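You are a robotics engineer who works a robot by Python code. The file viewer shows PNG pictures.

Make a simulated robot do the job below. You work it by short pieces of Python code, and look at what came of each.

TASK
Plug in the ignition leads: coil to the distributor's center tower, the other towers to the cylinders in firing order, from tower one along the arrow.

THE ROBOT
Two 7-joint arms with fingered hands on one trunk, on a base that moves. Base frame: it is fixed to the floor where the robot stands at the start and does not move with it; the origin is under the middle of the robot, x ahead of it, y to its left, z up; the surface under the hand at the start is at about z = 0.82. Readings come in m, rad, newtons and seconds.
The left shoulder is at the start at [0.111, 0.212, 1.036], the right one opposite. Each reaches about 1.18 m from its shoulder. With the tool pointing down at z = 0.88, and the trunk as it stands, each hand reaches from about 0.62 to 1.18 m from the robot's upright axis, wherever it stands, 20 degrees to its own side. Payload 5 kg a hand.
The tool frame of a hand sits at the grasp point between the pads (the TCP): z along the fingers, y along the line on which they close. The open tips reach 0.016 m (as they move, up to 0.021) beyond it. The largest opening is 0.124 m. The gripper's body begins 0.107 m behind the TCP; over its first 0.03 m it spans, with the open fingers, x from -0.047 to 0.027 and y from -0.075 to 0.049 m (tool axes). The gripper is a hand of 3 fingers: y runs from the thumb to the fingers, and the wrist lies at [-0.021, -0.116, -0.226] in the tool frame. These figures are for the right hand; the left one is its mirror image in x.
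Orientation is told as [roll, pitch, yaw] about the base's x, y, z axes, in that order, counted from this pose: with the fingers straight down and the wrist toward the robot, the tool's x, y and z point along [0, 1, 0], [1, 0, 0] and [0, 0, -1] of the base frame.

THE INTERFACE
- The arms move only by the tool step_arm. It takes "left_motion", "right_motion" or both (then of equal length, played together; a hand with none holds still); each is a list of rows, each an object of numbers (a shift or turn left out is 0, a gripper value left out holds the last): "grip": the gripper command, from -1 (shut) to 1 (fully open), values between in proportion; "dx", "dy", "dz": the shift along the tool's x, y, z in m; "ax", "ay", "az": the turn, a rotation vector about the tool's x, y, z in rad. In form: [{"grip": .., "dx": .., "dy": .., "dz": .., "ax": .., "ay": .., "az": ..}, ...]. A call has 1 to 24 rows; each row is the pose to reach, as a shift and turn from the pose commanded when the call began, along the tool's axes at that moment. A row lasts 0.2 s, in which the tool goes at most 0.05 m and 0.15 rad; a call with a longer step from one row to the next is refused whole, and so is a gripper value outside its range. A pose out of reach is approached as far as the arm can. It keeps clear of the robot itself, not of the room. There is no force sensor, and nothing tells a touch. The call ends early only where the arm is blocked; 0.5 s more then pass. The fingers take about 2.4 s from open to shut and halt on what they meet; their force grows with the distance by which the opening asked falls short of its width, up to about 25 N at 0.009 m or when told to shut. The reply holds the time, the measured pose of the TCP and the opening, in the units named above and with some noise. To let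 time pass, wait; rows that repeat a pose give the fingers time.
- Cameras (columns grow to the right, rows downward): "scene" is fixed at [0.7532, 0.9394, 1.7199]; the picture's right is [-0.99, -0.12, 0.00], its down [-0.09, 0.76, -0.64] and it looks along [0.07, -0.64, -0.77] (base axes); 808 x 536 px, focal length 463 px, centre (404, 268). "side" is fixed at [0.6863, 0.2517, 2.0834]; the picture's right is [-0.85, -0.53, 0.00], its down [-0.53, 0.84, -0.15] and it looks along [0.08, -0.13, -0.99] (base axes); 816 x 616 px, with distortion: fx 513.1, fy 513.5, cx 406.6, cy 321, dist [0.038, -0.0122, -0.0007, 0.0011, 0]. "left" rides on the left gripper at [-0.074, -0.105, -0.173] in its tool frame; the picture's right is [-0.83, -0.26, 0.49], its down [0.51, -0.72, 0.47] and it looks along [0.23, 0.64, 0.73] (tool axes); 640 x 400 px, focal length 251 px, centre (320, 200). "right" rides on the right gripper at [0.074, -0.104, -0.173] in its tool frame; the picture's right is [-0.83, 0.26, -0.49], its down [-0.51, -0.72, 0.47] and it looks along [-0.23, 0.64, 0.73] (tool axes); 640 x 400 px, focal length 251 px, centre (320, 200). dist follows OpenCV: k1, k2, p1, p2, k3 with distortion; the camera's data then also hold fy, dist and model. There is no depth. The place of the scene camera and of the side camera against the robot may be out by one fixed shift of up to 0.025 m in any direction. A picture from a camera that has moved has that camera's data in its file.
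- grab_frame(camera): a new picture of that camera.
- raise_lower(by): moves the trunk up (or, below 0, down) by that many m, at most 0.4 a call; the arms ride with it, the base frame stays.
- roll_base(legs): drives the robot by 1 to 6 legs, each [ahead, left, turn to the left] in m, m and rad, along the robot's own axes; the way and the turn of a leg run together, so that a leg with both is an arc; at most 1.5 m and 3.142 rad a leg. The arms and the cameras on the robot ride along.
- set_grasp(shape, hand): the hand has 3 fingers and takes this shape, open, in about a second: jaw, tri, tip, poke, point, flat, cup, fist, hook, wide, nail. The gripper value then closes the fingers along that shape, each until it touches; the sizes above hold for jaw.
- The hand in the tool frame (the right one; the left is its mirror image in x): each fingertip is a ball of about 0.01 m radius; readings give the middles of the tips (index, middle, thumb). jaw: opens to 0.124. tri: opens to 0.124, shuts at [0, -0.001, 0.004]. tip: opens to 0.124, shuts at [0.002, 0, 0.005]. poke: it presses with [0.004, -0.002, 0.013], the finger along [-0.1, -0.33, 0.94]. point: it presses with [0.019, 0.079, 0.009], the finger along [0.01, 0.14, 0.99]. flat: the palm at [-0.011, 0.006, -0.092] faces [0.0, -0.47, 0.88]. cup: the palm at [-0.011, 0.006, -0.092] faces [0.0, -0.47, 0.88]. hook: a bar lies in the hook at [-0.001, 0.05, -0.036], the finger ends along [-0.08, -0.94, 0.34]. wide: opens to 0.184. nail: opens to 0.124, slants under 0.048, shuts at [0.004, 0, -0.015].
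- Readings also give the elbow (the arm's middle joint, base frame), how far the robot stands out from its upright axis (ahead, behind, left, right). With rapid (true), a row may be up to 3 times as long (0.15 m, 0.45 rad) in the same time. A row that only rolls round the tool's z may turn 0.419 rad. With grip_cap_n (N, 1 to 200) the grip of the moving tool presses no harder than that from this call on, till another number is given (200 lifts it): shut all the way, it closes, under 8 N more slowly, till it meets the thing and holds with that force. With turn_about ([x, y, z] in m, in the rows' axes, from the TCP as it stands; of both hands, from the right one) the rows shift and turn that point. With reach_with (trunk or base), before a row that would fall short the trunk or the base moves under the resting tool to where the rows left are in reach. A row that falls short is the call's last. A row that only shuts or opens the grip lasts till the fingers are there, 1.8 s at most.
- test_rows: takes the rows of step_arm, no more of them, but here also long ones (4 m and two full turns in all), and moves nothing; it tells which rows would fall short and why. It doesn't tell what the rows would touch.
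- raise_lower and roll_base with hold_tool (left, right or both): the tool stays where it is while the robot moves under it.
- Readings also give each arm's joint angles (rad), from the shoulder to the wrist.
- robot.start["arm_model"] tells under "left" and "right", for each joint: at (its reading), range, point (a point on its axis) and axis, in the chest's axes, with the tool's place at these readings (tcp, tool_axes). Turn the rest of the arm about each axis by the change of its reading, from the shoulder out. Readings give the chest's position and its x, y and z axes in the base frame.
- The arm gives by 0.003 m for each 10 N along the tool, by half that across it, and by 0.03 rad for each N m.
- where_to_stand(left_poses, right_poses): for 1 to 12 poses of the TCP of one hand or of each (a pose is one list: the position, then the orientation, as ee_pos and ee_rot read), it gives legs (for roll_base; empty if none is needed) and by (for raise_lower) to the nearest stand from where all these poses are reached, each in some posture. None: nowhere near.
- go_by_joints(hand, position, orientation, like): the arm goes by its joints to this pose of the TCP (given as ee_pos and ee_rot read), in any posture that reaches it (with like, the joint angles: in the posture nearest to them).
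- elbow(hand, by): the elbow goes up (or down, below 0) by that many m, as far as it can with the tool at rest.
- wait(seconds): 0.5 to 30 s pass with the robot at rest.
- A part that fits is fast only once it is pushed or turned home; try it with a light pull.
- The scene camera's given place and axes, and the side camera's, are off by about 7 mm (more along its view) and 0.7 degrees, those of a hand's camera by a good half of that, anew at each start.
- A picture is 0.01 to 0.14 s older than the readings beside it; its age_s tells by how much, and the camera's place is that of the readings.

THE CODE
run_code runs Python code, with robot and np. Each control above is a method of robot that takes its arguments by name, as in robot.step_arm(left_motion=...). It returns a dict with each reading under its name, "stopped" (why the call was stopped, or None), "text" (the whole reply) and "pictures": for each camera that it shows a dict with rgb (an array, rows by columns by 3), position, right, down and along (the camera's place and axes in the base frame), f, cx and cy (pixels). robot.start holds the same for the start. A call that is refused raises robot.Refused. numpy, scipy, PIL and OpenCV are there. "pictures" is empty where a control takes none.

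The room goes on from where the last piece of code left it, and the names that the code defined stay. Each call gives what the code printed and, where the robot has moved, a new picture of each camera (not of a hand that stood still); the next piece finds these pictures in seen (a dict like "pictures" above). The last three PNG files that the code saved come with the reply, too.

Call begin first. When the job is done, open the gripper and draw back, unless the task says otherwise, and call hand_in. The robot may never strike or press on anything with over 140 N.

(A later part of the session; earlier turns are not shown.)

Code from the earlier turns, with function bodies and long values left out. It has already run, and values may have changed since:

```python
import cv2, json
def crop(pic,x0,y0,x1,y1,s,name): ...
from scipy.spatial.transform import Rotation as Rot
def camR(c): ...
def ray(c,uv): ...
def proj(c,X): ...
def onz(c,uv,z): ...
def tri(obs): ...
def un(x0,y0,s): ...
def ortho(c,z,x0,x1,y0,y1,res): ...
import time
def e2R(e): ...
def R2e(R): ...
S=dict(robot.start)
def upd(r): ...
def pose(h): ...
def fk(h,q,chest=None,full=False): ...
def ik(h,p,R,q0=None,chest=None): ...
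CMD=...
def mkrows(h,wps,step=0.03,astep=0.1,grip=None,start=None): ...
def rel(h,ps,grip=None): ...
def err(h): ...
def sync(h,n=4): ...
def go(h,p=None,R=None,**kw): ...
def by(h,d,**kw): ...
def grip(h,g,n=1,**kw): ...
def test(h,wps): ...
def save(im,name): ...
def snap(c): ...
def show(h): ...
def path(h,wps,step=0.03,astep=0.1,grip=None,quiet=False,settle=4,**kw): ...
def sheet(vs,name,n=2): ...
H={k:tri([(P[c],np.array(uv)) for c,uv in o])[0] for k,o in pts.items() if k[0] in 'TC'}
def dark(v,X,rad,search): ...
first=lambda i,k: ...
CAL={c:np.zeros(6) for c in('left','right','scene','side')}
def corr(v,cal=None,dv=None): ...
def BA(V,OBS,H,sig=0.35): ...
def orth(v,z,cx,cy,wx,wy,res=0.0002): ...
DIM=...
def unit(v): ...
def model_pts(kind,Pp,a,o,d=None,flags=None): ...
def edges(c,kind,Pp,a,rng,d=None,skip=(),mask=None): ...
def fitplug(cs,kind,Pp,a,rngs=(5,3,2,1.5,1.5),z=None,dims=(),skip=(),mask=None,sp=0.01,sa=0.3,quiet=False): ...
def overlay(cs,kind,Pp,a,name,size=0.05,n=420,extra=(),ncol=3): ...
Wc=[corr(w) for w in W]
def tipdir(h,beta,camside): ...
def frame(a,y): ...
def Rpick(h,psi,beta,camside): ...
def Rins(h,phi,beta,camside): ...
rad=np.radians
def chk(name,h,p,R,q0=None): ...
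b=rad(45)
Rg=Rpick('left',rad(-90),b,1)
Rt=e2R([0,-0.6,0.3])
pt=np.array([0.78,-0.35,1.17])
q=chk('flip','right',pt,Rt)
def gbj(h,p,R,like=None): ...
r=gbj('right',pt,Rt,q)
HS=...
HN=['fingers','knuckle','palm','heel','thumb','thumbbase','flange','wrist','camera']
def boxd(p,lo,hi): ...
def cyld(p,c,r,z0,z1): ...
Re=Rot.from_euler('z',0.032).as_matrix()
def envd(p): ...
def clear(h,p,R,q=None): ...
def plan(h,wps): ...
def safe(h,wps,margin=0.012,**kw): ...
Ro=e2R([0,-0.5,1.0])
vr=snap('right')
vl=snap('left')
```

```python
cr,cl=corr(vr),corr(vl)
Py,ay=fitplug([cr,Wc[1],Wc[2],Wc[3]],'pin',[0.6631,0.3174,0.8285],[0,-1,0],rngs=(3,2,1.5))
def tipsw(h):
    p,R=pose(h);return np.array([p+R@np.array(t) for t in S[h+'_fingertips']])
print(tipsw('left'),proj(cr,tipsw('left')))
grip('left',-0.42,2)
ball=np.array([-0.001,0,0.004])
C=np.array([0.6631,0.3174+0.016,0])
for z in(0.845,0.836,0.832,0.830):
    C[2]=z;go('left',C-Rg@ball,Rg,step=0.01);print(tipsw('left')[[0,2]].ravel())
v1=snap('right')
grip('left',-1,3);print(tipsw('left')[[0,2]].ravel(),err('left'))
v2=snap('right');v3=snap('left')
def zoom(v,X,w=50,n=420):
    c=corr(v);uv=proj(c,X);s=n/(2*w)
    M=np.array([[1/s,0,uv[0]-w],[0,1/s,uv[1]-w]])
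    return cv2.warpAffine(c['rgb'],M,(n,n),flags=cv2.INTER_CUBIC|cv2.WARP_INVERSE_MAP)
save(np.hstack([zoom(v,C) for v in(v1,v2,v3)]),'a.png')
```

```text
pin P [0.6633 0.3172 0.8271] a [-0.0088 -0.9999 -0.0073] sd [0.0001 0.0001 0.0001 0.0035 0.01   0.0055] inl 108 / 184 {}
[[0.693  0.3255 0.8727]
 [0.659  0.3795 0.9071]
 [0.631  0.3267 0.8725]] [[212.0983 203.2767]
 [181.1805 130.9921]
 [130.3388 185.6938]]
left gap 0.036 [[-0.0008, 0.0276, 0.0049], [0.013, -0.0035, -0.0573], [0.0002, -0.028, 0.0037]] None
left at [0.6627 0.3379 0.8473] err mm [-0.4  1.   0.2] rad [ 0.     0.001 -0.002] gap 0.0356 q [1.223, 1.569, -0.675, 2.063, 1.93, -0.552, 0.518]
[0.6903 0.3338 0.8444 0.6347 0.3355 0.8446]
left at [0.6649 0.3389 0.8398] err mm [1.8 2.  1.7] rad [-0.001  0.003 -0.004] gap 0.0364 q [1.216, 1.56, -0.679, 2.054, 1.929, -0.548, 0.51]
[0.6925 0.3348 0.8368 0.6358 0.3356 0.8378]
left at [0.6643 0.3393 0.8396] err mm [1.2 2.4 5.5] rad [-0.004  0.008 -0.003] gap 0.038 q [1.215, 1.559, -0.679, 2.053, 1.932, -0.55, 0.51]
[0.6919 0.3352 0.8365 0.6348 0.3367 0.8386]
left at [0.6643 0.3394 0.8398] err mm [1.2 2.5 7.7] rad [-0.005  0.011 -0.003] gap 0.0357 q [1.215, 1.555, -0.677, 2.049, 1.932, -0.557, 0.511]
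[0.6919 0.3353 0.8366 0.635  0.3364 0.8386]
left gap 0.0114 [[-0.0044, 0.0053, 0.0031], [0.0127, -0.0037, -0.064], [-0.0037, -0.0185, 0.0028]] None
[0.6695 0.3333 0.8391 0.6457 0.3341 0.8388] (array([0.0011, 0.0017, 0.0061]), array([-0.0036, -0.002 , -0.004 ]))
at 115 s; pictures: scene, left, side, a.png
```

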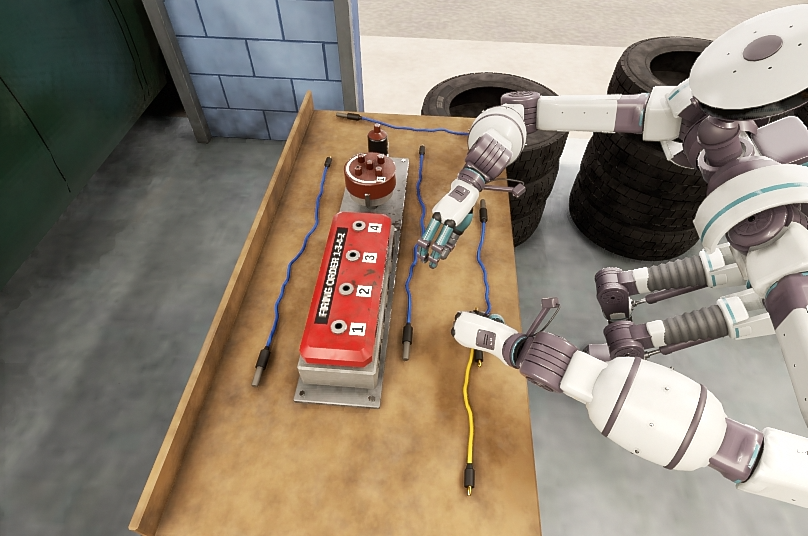

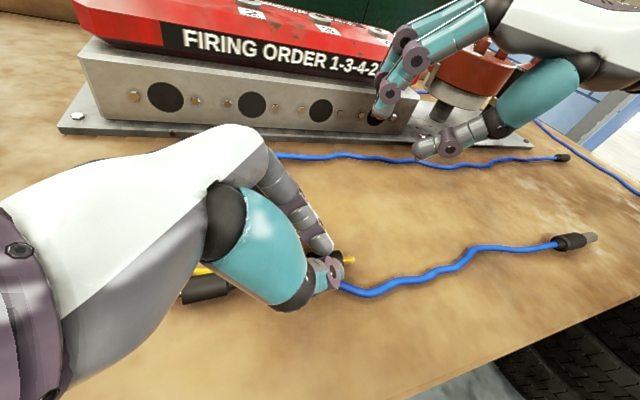

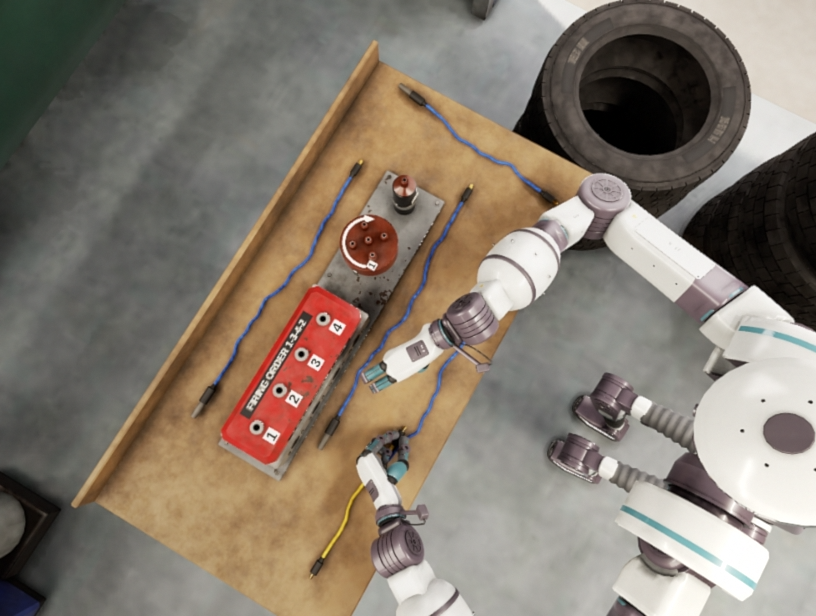

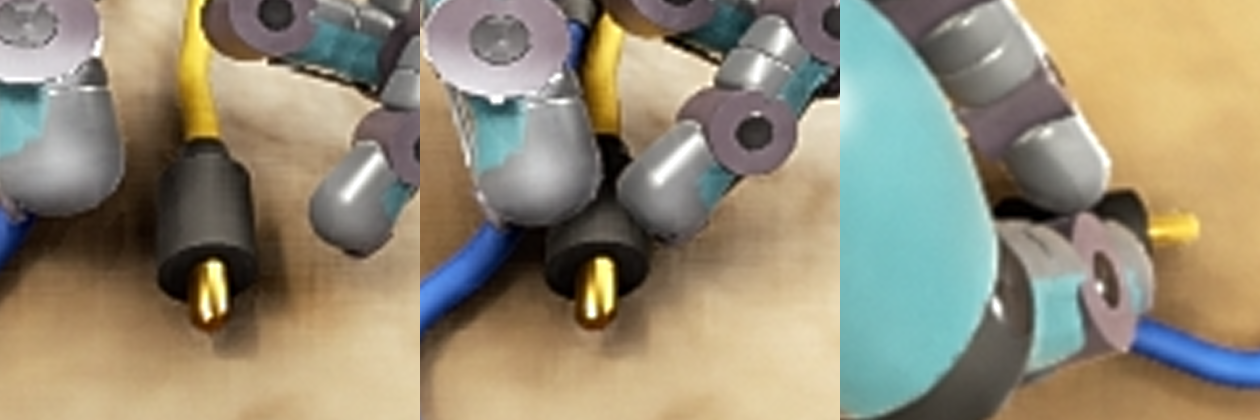

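```python
by('left',[0,0,0.009],step=0.01)
grip('left',-0.5,2)
by('left',[0,0,0.05],step=0.02)
vr=snap('right');crop(vr,60,80,360,380,3,'a.png')
```

```text
left at [0.6637 0.338  0.8411] err mm [ 0.6  1.1 -0. ] rad [ 0.     0.001 -0.005] gap 0.0079 q [1.213, 1.564, -0.677, 2.059, 1.929, -0.545, 0.511]
left gap 0.0316 [[-0.0016, 0.0252, 0.0054], [0.0124, -0.0039, -0.0572], [-0.0001, -0.0264, 0.0039]] None
left at [0.6635 0.3383 0.8908] err mm [ 0.4  1.4 -0.3] rad [ 0.     0.001 -0.005] gap 0.0314 q [1.257, 1.578, -0.618, 2.068, 1.941, -0.623, 0.565]
at 120 s; pictures: scene, left, side, a.png
```

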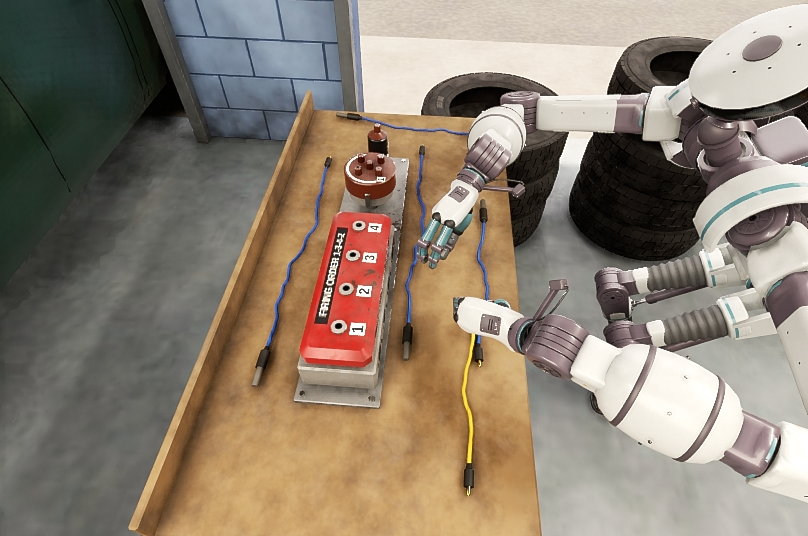

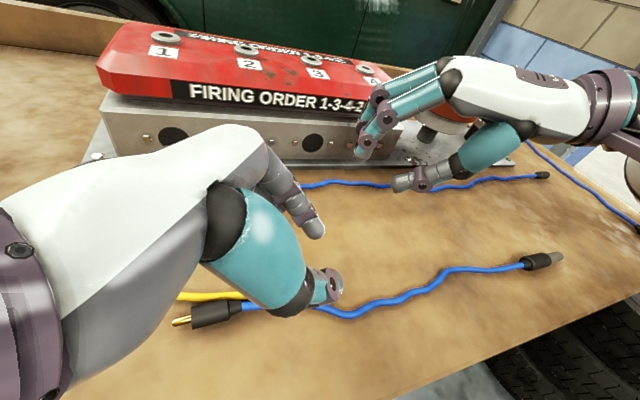

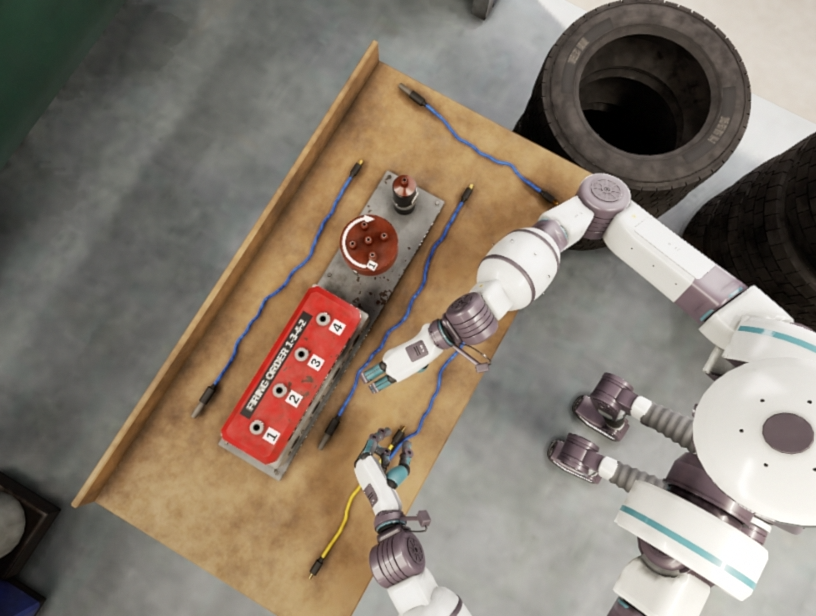

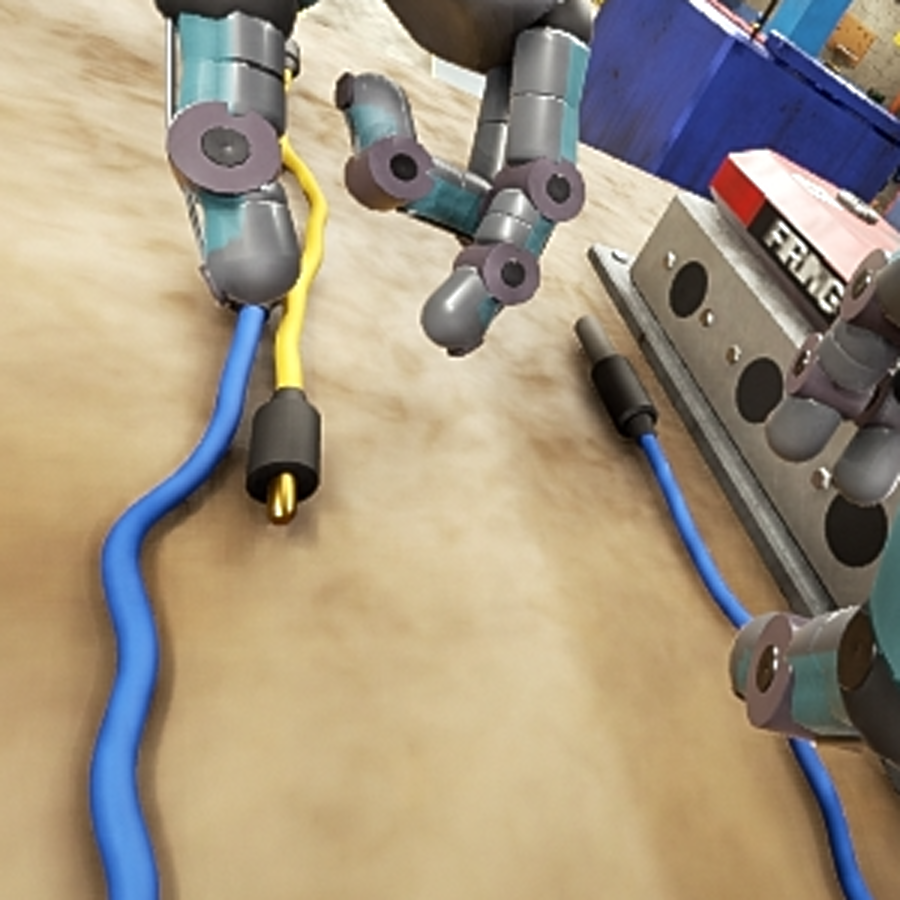

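```python
safe('right',[([0.77,-0.11,0.92],Ro)])
safe('left',[([0.648,-0.005,0.885],Rg)])
vr=snap('right');vl=snap('left')
cr,cl=corr(vr),corr(vl)
Pb,ab=fitplug([cr,cl],'boot',[0.646,-0.024,0.83],[0,-1,0])
overlay([cr,cl],'boot',Pb,ab,'a.png',0.07)
```

```text
plan right ikerr 0.0000 q [ 1.86  1.02 -1.05  1.96  1.64 -0.68 -0.2 ] [(0.032, 'forearm', 'table'), (0.066, 'fingers', 'engine'), (0.075, 'tips', 'table')]
right at [ 0.7694 -0.1099  0.919 ] err mm [-0.6  0.1 -1. ] rad [-0.002 -0.001 -0.001] gap 0.0429 q [1.861, 1.026, -1.07, 1.962, 1.644, -0.672, -0.201]
plan left ikerr 0.0000 q [ 1.54  0.82 -0.82  2.34  0.88 -1.17  1.55] [(0.049, 'tips', 'table'), (0.061, 'forearm', 'table'), (0.064, 'fingers', 'table')]
left at [ 0.648  -0.004   0.8865] err mm [0.  1.  1.5] rad [ 0.     0.001 -0.005] gap 0.0313 q [1.569, 0.845, -0.85, 2.339, 0.894, -1.141, 1.569]
boot P [ 0.6455 -0.0222  0.8271] a [-0.046  -0.9982  0.0384] sd [0.0001 0.0001 0.0002 0.0051 0.01   0.0067] inl 49 / 65 {}
at 126 s; pictures: scene, right, left, side, a.png
```

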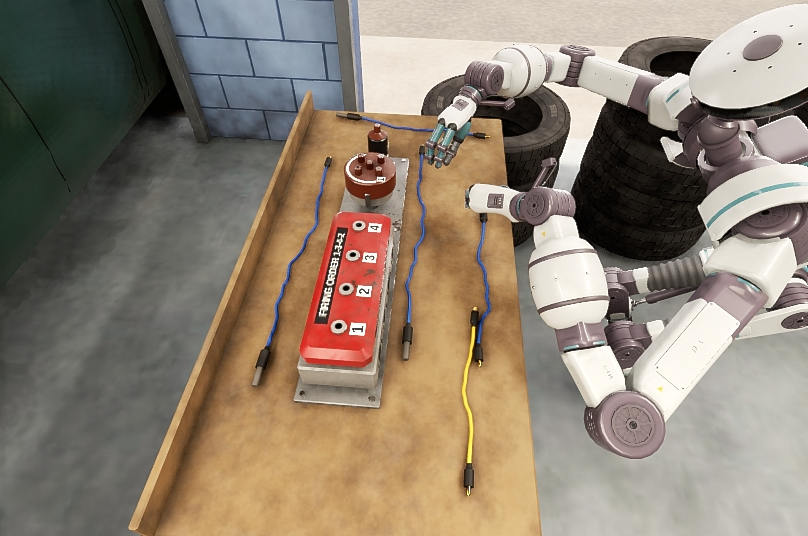

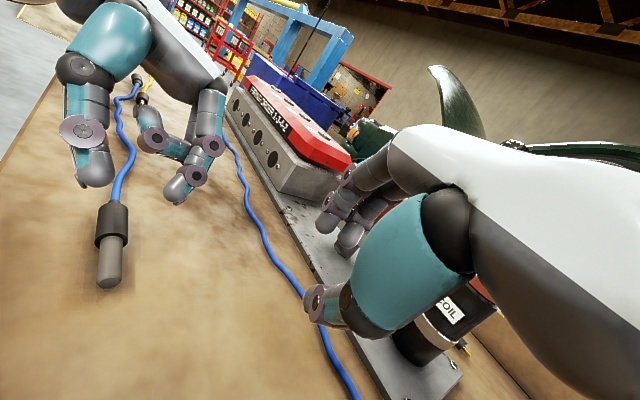

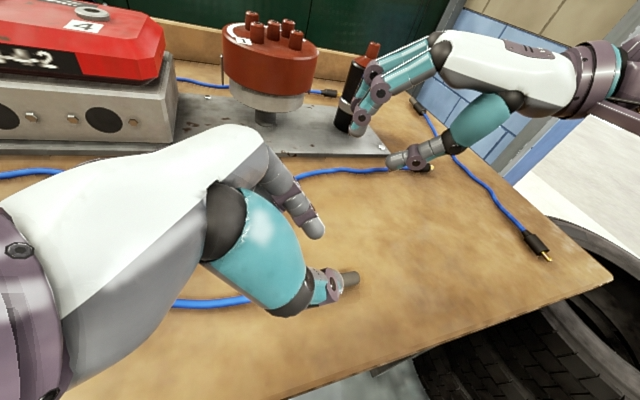

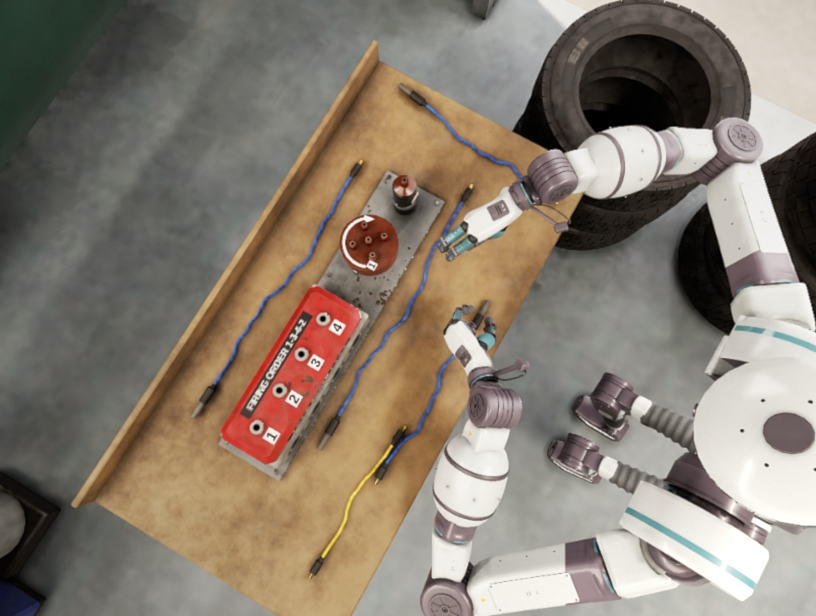

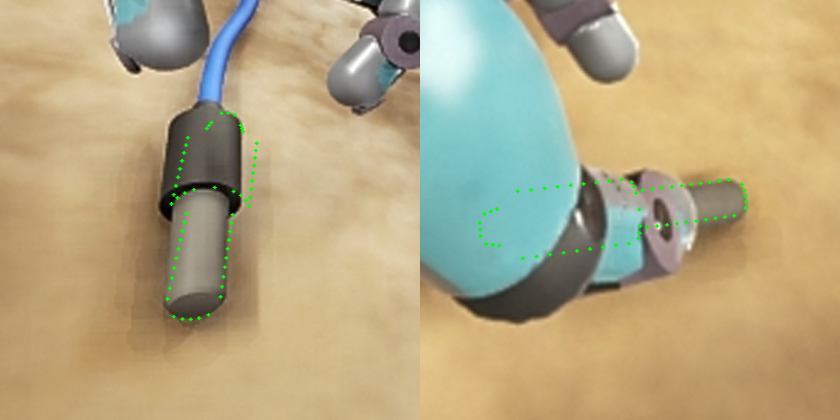

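```python
def edges(c,kind,Pp,a,rng,d=None,skip=(),mask=None):
    X,X2,lab,fl=model_pts(kind,Pp,a,c['position'],d)
    uv=proj(c,X);T=proj(c,X2)-uv;T/=np.linalg.norm(T,axis=1)[:,None];N=np.c_[-T[:,1],T[:,0]]
    ax=proj(c,Pp+np.outer((X-Pp)@a,a));au=unit(proj(c,Pp+a*0.001)-proj(c,Pp))
    for i in range(len(uv)):
        o=au if lab[i] in('rim','tip') else (-au if lab[i]=='end' else uv[i]-ax[i])
        if N[i]@o<0:N[i]*=-1
    if c.get('_f') is None:c['_f']=np.sqrt(c['rgb'].astype(np.float32)+8)*16
    im=c['_f'];ts=np.arange(-rng-2,rng+2.01,0.25);res=[];Hh,Ww=im.shape[:2]
    Q=uv[:,None,None,:]+T[:,None,None,:]*np.array([-.8,0,.8])[None,:,None,None]+N[:,None,None,:]*ts[None,None,:,None]
    PR=cv2.remap(im,Q[...,0].reshape(len(uv)*3,-1).astype(np.float32),Q[...,1].reshape(len(uv)*3,-1).astype(np.float32),cv2.INTER_LINEAR).reshape(len(uv),3,-1,3).mean(1)
    for i in range(len(uv)):
        if lab[i] in skip or not(3<uv[i,0]<Ww-3 and 3<uv[i,1]<Hh-3):continue
        if mask is not None and mask(c,X[i],uv[i]):continue
        pr=PR[i];g=np.linalg.norm(pr[9:-5]-pr[5:-9],axis=1);tt=ts[7:-7]
        inn=(pr[1:-13]/16)**2-8;out=(pr[13:-1]/16)**2-8
        mx=inn.max(1);sat=mx-inn.min(1)
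        if lab[i] in('body','taper','end','rim'): ok=(mx<115)&(sat<28)
        elif kind=='boot': ok=(sat<0.33*mx+8)&(inn[:,0]>=inn[:,2])&(mx<215)&(mx>35)
        else: ok=(inn[:,0]>inn[:,2]+15)|(mx>230)
        if lab[i]=='end': ok&=(out.max(1)-out.min(1))>60
        g2=g*np.exp(-0.5*(tt/(rng*1.3))**2)*ok;j=g2.argmax()
        if g2[j]<=0:continue
        while 0<j<len(g)-1 and max(g[j-1],g[j+1])>g[j]: j+= 1 if g[j+1]>g[j-1] else -1
        if j in(0,len(g)-1) or g[j]<12:continue
        lo=j;hi=j
        while lo>0 and g[lo-1]>0.6*g[j] and j-lo<4:lo-=1
        while hi<len(g)-1 and g[hi+1]>0.6*g[j] and hi-j<4:hi+=1
        wt=g[lo:hi+1]-0.55*g[j];t0=(tt[lo:hi+1]*wt).sum()/wt.sum()
        res.append((i,uv[i]+t0*N[i],N[i],min(1,g[j]/40)))
    return res,fl
def score(cs,kind,Pp,a,**kw):
    s=0
    for c in cs:
        e,fl=edges(c,kind,Pp,a,1.5,**kw);uv=proj(c,model_pts(kind,Pp,a,c['position'])[0])
        s+=sum(w*np.exp(-0.5*(((uv[i]-q)@n)/0.6)**2) for i,q,n,w in e)
    return s
def fitm(cs,kind,Pp,a,n=8,dp=0.003,da=0.08,z=None,**kw):
    rs=np.random.RandomState(0);best=None
    for i in range(n):
        p0=np.array(Pp,float)+(rs.randn(3)*dp if i else 0);a0=unit(unit(a)+(rs.randn(3)*da if i else 0))
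        if z is not None:p0[2]=z;a0[2]=0
        p,a_=fitplug(cs,kind,p0,a0,rngs=(6,4,2.5,1.5),z=z,quiet=True,**kw);s=score(cs,kind,p,a_,**{k:v for k,v in kw.items() if k in('skip','mask')})
        if best is None or s>best[0]:best=(s,p,a_)
    print('score %.1f'%best[0],end=' ')
    return fitplug(cs,kind,best[1],best[2],rngs=(1.5,1.5),z=z,**kw)
t=time.time()
Pb,ab=fitm([cr,cl],'boot',[0.644,-0.024,0.83],[0,-1,0]);print(time.time()-t)
overlay([cr,cl],'boot',Pb,ab,'a.png',0.07)
```

```text
score 44.3 boot P [ 0.6424 -0.022   0.8298] a [ 0.0401 -0.9981 -0.0475] sd [0.0001 0.0002 0.0002 0.0028 0.01   0.0076] inl 69 / 79 {}
14.625444173812866
at 126 s; pictures: a.png
```

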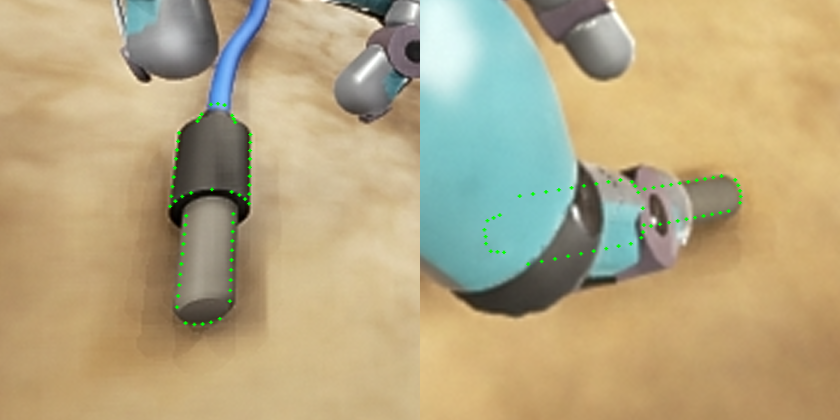

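```python
from functools import lru_cache
@lru_cache(maxsize=4096)
def _tab(kind,dv,hid,front):
    d=dict(dv);L=[]  # s, r, angle, mode(0 line,1 arc,2 ball), slope, label
    def line(s0,r0,s1,r1,m,lab):
        for sg in(1,-1):
            for u in np.linspace(0,1,m):L.append((s0+(s1-s0)*u,r0+(r1-r0)*u,sg*np.pi/2,0,(r1-r0)/(s1-s0),lab))
    def arc(s,r,angs,lab,mode=1):
        for an in angs:L.append((s,r,an,mode,0,lab))
    line(min(hid+0.002,d['ls']-0.0045),d['rs'],d['ls']-0.0035,d['rs'],5 if kind=='pin' else 10,'shaft')
    line(-0.002,d['rb'],-d['lb']+0.003,d['rb'],9,'body')
    line(-d['lb']-0.004,d['rt0']+(d['rt1']-d['rt0'])*0.004/d['lt'],-d['lb']-d['lt']+0.002,d['rt1']+(d['rt0']-d['rt1'])*0.002/d['lt'],3,'taper')
    arc(0,d['rb'],np.radians([-65,-50,-35,0,35,50,65]),'rim')
    arc(-d['lb']-d['lt'],d['rt1'],np.radians([-30,0,30]),'end')
    if kind=='pin':arc(d['ls']-d['rs'],d['rs'],np.radians([-40,0,40]),'tip',2)
    else:arc(d['ls']-0.0005,d['rs']-0.0005,np.radians([-45,-20,0,20,45])+(np.pi if front else 0),'tip')
    return np.array([l[:5] for l in L]),[l[5] for l in L]
def model_pts(kind,Pp,a,o,d=None,flags=None):
    d=DIM[kind] if d is None else d
    w=o-Pp;wa=w@a;t=w-wa*a;L=np.linalg.norm(t);t=t/L;n=np.array([a[1]*t[2]-a[2]*t[1],a[2]*t[0]-a[0]*t[2],a[0]*t[1]-a[1]*t[0]])
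    if flags is None: flags=dict(hid=round(max(0,-wa/L)*d['rb'],3),front=bool(wa>0))
    A,lab=_tab(kind,tuple(d.items()),flags['hid'],flags['front'])
    s,r,an,mode,sl=A.T;an=np.where(mode==0,an-np.sign(an)*r/L,an)
    vv=unit(w);e=unit(a-(a@vv)*vv);u=np.where((mode==2)[:,None],e,t)
    rd=u*np.cos(an)[:,None]+n*np.sin(an)[:,None];tg=-u*np.sin(an)[:,None]+n*np.cos(an)[:,None]
    X=Pp+np.outer(s,a)+r[:,None]*rd
    return X,X+1e-3*np.where((mode==0)[:,None],a+sl[:,None]*rd,tg),lab,flags
def camR(c): return np.array([c['right'],c['down'],c['along']],float).T
def corr(v,cal=None,dv=None):
    cal=CAL[v['cam']] if cal is None else cal
    U,_,Vt=np.linalg.svd(camR(v));R=U@Vt;c=dict(v)
    R2=R@Rot.from_rotvec(cal[3:]).as_matrix();p=v['position']+R@cal[:3]
    if dv is not None:
        R2=Rot.from_rotvec(dv[3:]).as_matrix()@R2;p=p+dv[:3]
    c['position']=p;c['right'],c['down'],c['along']=R2.T;return c
t=time.time();print(fitm([cr,cl],'boot',[0.644,-0.024,0.83],[0,-1,0],z=0.8297),time.time()-t)
Rg=Rpick('left',np.arctan2(ab[1],ab[0]),b,1)
grip('left',-0.35,2)
C=Pb-ab*0.02
for z in(0.845,0.834,0.831,0.829):
    C[2]=z;go('left',C-Rg@ball,Rg,step=0.015);print(tipsw('left')[[0,2]].ravel())
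v1=snap('right')
grip('left',-1,3);print(tipsw('left')[[0,2]].ravel(),err('left'))
v2=snap('right');v3=snap('left')
save(np.hstack([zoom(v,C,60) for v in(v1,v2,v3)]),'a.png')
```

```text
score 43.0 boot P [ 0.6424 -0.022   0.8297] a [ 0.0386 -0.9983 -0.0443] sd [0.0001 0.0002 0.0002 0.0029 0.01   0.0073] inl 67 / 75 {}
(array([ 0.6424, -0.022 ,  0.8297]), array([ 0.0386, -0.9983, -0.0443])) 3.716846466064453
left gap 0.0387 [[-0.0015, 0.0302, 0.0045], [0.0124, -0.0039, -0.0572], [-0.0004, -0.0307, 0.0032]] None
left at [0.6418 0.0035 0.8471] err mm [ 0.3  2.  -0. ] rad [-0.001  0.002 -0.005] gap 0.0387 q [1.482, 0.866, -0.859, 2.363, 0.787, -1.115, 1.606]
[ 0.6721  0.0003  0.8449  0.6112 -0.0001  0.8452]
left at [0.6415 0.0029 0.8374] err mm [0.  1.4 1.3] rad [-0.001  0.002 -0.005] gap 0.0387 q [1.463, 0.866, -0.864, 2.36, 0.768, -1.101, 1.602]
[ 0.6718 -0.0003  0.8352  0.6109 -0.0007  0.8355]
left at [0.6419 0.0032 0.8341] err mm [0.4 1.7 1. ] rad [-0.001  0.003 -0.004] gap 0.0394 q [1.457, 0.867, -0.864, 2.356, 0.768, -1.094, 1.599]
[ 0.6722  0.      0.8319  0.6119 -0.0017  0.8312]
left at [0.6422 0.0029 0.8338] err mm [0.7 1.4 2.7] rad [-0.006  0.001 -0.003] gap 0.0415 q [1.456, 0.867, -0.864, 2.356, 0.764, -1.093, 1.6]
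[ 0.6717 -0.0009  0.8315  0.6107 -0.0008  0.8329]
left gap 0.0168 [[-0.0029, 0.0163, 0.0062], [0.0124, -0.0039, -0.0572], [-0.0032, -0.0235, 0.0036]] None
[ 0.6588 -0.0039  0.8326  0.619  -0.0036  0.8348] (array([0.0008, 0.0005, 0.0039]), array([-0.0037,  0.0039, -0.0061]))
at 134 s; pictures: scene, left, side, a.png
```

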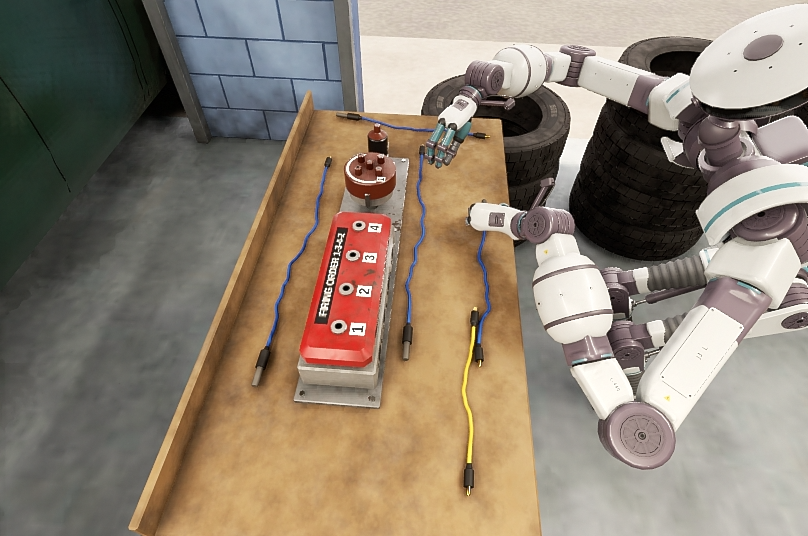

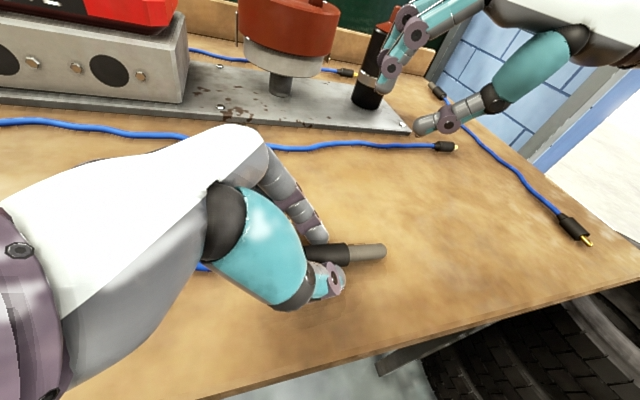

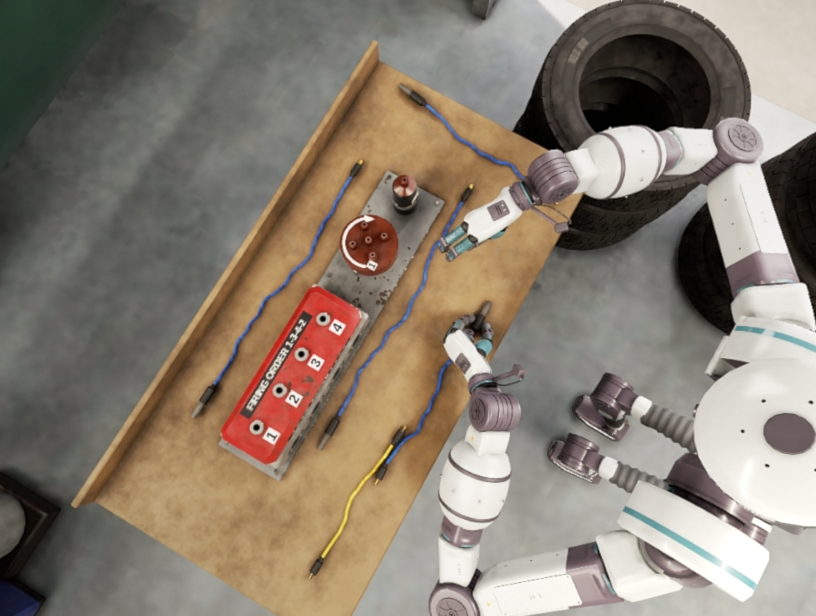

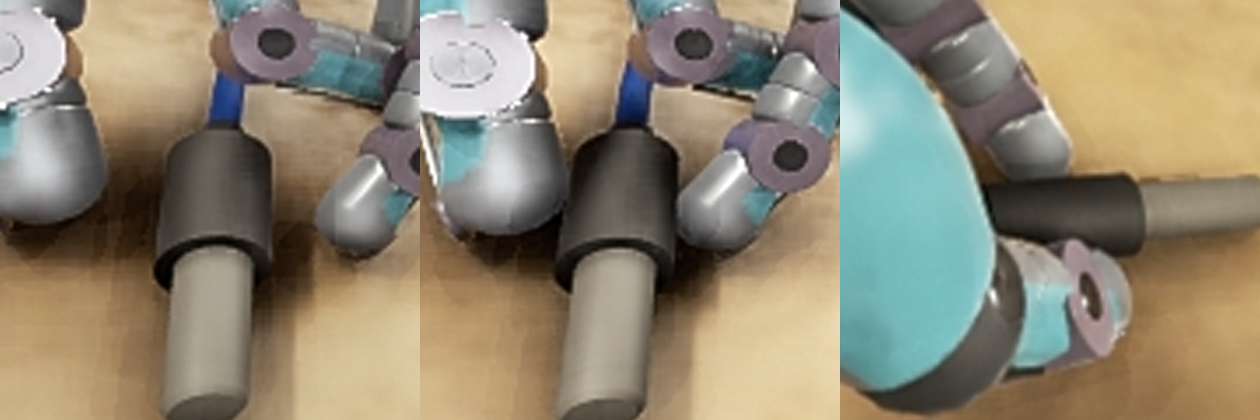

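```python
def totool(h,v,Pp,a):
    p,R=v['meas'] if v['cam']==h else pose(h);return R.T@(Pp-p),R.T@a
def toworld(h,pt,at,cmd=False):
    p,R=CMD[h] if cmd else pose(h);return p+R@pt,R@at
pt,at=totool('left',v3,Pb,ab);print(pt,at)
by('left',[0,0,0.035],step=0.008);print(S['left_fingertips'])
ims=[]
for i in range(2):
    vr=snap('right');vl=snap('left');cs=[corr(vr),corr(vl)]
    Pb2,ab2=fitm(cs,'boot',*toworld('left',pt,at),n=4);pt,at=totool('left',vl,Pb2,ab2);print('tool',pt,at,S['left_finger_gap'])
    upd(robot.wait(seconds=5))
overlay(cs,'boot',Pb2,ab2,'a.png',0.07)
```

```text
[-0.0132 -0.0007  0.0207] [-0.6701  0.0063  0.7423]
left at [0.6412 0.002  0.8664] err mm [-0.3  0.5  0.3] rad [-0.001  0.002 -0.003] gap 0.0 q [1.517, 0.86, -0.846, 2.368, 0.824, -1.145, 1.611]
[[-0.0094, 0.0052, 0.0059], [0.0115, -0.005, -0.0661], [-0.0002, -0.0078, 0.0035]]
score 18.0 boot P [0.6441 0.003  0.8436] a [ 0.0017 -0.9018 -0.4321] sd [0.0001 0.0004 0.0004 0.0083 0.0212 0.0396] inl 37 / 44 {}
tool [0.0168 0.003  0.0155] [-0.3311 -0.0308  0.9431] 0.0
score 22.0 boot P [0.6429 0.0061 0.8444] a [-0.007  -0.7769 -0.6296] sd [0.0001 0.0002 0.0003 0.0035 0.0097 0.0096] inl 36 / 49 {}
tool [0.0184 0.0019 0.0126] [-0.1029 -0.0345  0.9941] 0.0
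at 149 s; pictures: scene, left, side, a.png
```

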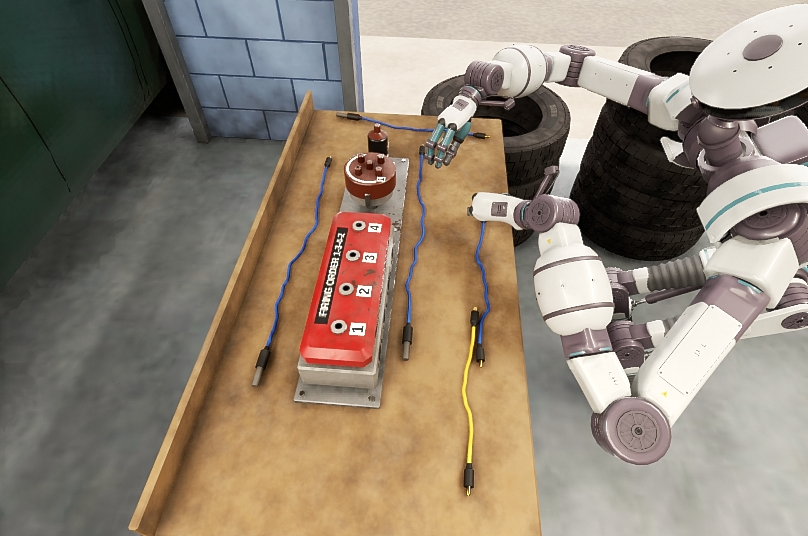

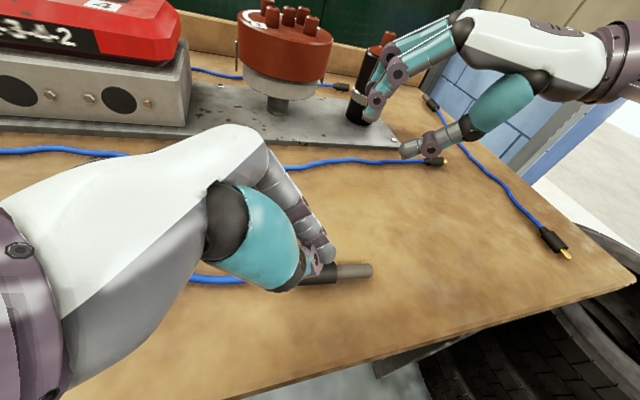

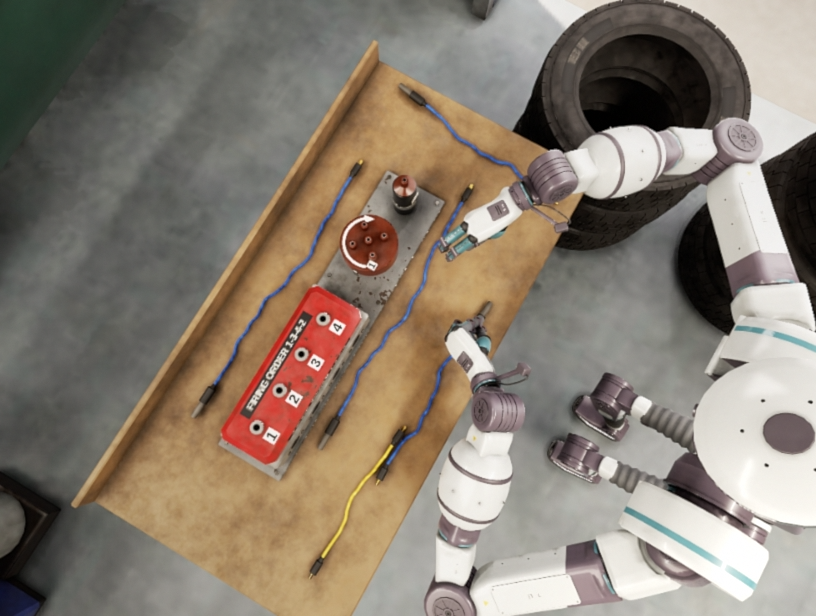

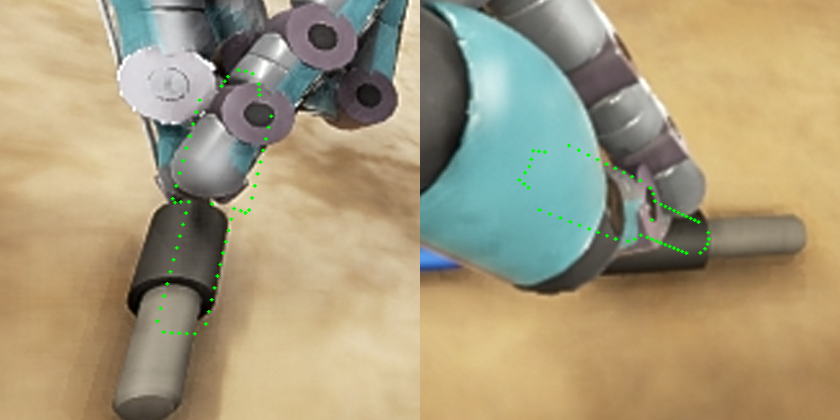

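```python
by('left',[0,0,0.02])
upd(robot.set_grasp(shape='tri',hand='left'));grip('left',-0.35,2)
safe('left',[([0.66,0.03,0.885],Rpick('left',rad(-90),rad(75),1))])
vr=snap('right');vl=snap('left');cs=[corr(vr),corr(vl)]
Pb,ab=fitm(cs,'boot',Pb+[0,0,0],ab,dp=0.005,z=0.8297)
overlay(cs,'boot',Pb,ab,'a.png',0.07)
```

```text
left at [0.6414 0.0025 0.8867] err mm [-0.1  1.   0.6] rad [-0.001  0.002 -0.003] gap 0.0 q [1.55, 0.85, -0.829, 2.372, 0.859, -1.178, 1.614]
left gap 0.0422 [[-0.0116, 0.0306, 0.0061], [0.0128, 0.0301, 0.0056], [0.0004, -0.0312, 0.0026]] None
plan left ikerr 0.0000 q [ 1.85  0.73 -1.01  2.28  0.93 -1.63  1.4 ] [(0.048, 'forearm', 'table'), (0.049, 'tips', 'table'), (0.068, 'fingers', 'table')]
left at [0.6573 0.0311 0.8847] err mm [-2.7  1.1 -0.3] rad [0.003 0.001 0.003] gap 0.0425 q [1.854, 0.733, -1.005, 2.285, 0.929, -1.634, 1.405]
elbow [0.4633 0.5084 0.9229] clear 0.04994008466056492
score 64.0 boot P [ 0.6381 -0.023   0.8308] a [-0.0549 -0.9985 -0.0054] sd [0.0001 0.0002 0.0002 0.0028 0.01   0.0069] inl 100 / 110 {}
at 158 s; pictures: scene, left, side, a.png
```

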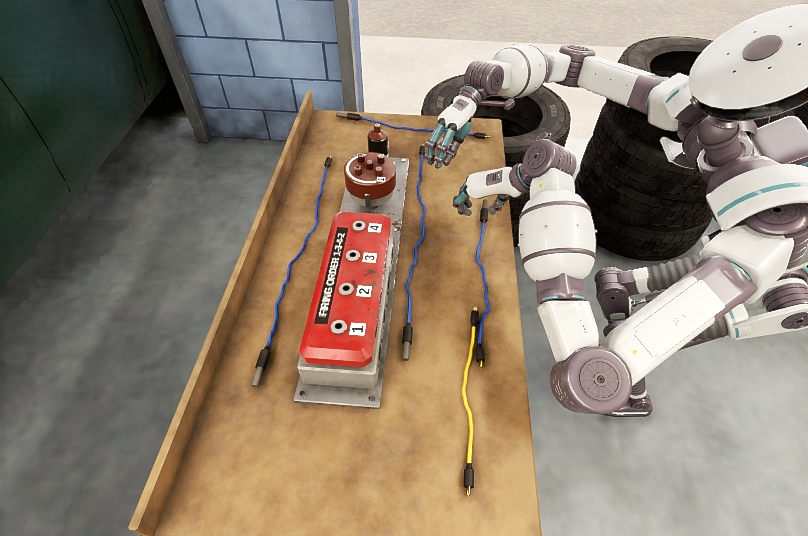

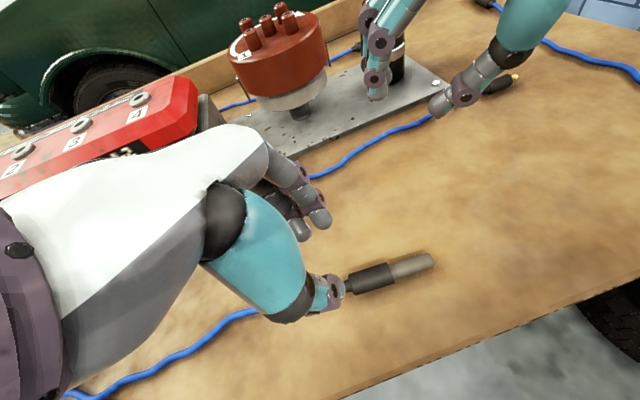

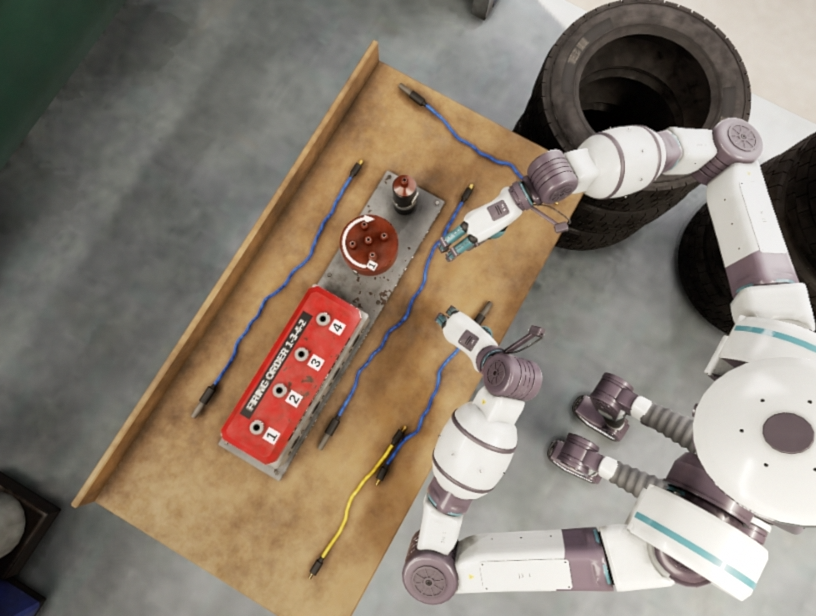

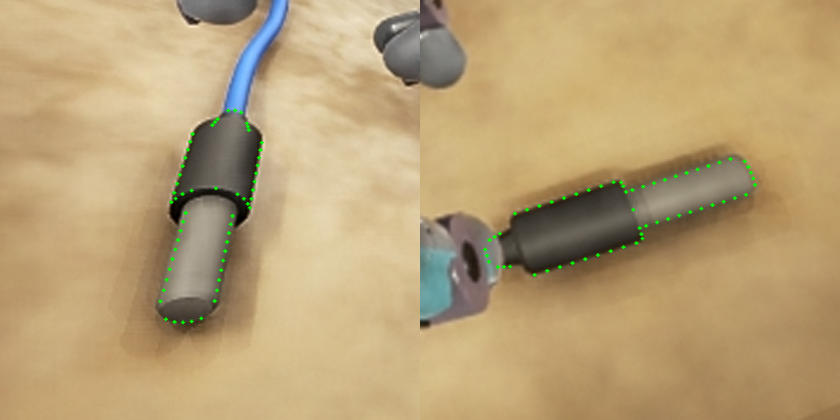

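```python
Rg=Rpick('left',np.arctan2(ab[1],ab[0]),rad(90),1)
C=Pb-ab*0.02;ball=np.array([0,0,0.004])
C[2]=0.87;safe('left',[(C-Rg@ball,Rg)])
for z in(0.845,0.835,0.832,0.830):
    C[2]=z;go('left',C-Rg@ball,Rg,step=0.015);print(tipsw('left').ravel())
v1=snap('right')
grip('left',-1,3,grip_cap_n=10);print(tipsw('left').ravel(),err('left'))
v2=snap('right')
by('left',[0,0,0.02],step=0.005);print(S['left_fingertips'])
v3=snap('right');v4=snap('left')
save(np.hstack([zoom(v,C+[0,0,0.01],60,340) for v in(v1,v2,v3,v4)]),'a.png')
```

```text
plan left ikerr 0.0000 q [ 1.97  0.57 -1.16  2.26  0.88 -1.86  1.37] [(0.038, 'tips', 'table'), (0.046, 'forearm', 'table'), (0.063, 'fingers', 'table')]
left at [ 0.6388 -0.0017  0.8755] err mm [-0.4  1.3  1.5] rad [-0.002 -0.003  0.001] gap 0.0425 q [2.002, 0.581, -1.183, 2.26, 0.902, -1.836, 1.388]
left at [ 0.6412 -0.0028  0.8503] err mm [2.  0.2 1.3] rad [-0.    -0.003  0.004] gap 0.0425 q [2.023, 0.604, -1.271, 2.262, 0.881, -1.768, 1.424]
[ 0.6712 -0.0159  0.8443  0.6719  0.0084  0.8448  0.6101 -0.0008  0.8476]
left at [ 0.6399 -0.002   0.8396] err mm [0.7 1.  0.6] rad [-0.    -0.003  0.004] gap 0.0425 q [2.007, 0.607, -1.281, 2.264, 0.86, -1.759, 1.426]
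[ 0.6699 -0.0151  0.8336  0.6706  0.0092  0.8341  0.6088 -0.      0.8369]
left at [ 0.6398 -0.002   0.8366] err mm [0.6 1.  0.6] rad [-0.    -0.003  0.004] gap 0.0425 q [2.004, 0.606, -1.285, 2.264, 0.853, -1.759, 1.426]
[ 0.6698 -0.0151  0.8306  0.6705  0.0092  0.8311  0.6087 -0.      0.8339]
left at [ 0.6402 -0.0018  0.8364] err mm [1.  1.2 2.4] rad [-0.005 -0.004  0.003] gap 0.0391 q [2.0, 0.606, -1.283, 2.262, 0.853, -1.756, 1.426]
[ 0.6702 -0.015   0.8305  0.6695  0.0096  0.8314  0.6124 -0.001   0.833 ]
left gap 0.0144 [[-0.0127, 0.0167, 0.0057], [0.0127, 0.0161, 0.0056], [-0.0002, -0.0231, 0.0035]] None
[ 0.6559 -0.0175  0.8312  0.6566  0.0079  0.8312  0.6168 -0.0029  0.8334] (array([ 0.0007, -0.0009,  0.0029]), array([-0.0039,  0.0022,  0.0009]))
left at [ 0.6403 -0.0015  0.8556] err mm [1.1 1.5 1.6] rad [-0.001 -0.005  0.003] gap 0.0172 q [2.028, 0.606, -1.269, 2.265, 0.888, -1.772, 1.426]
[[-0.0122, 0.0164, 0.0035], [0.0118, 0.0156, 0.0041], [0.0006, -0.0198, 0.0031]]
at 167 s; pictures: scene, left, side, a.png
```

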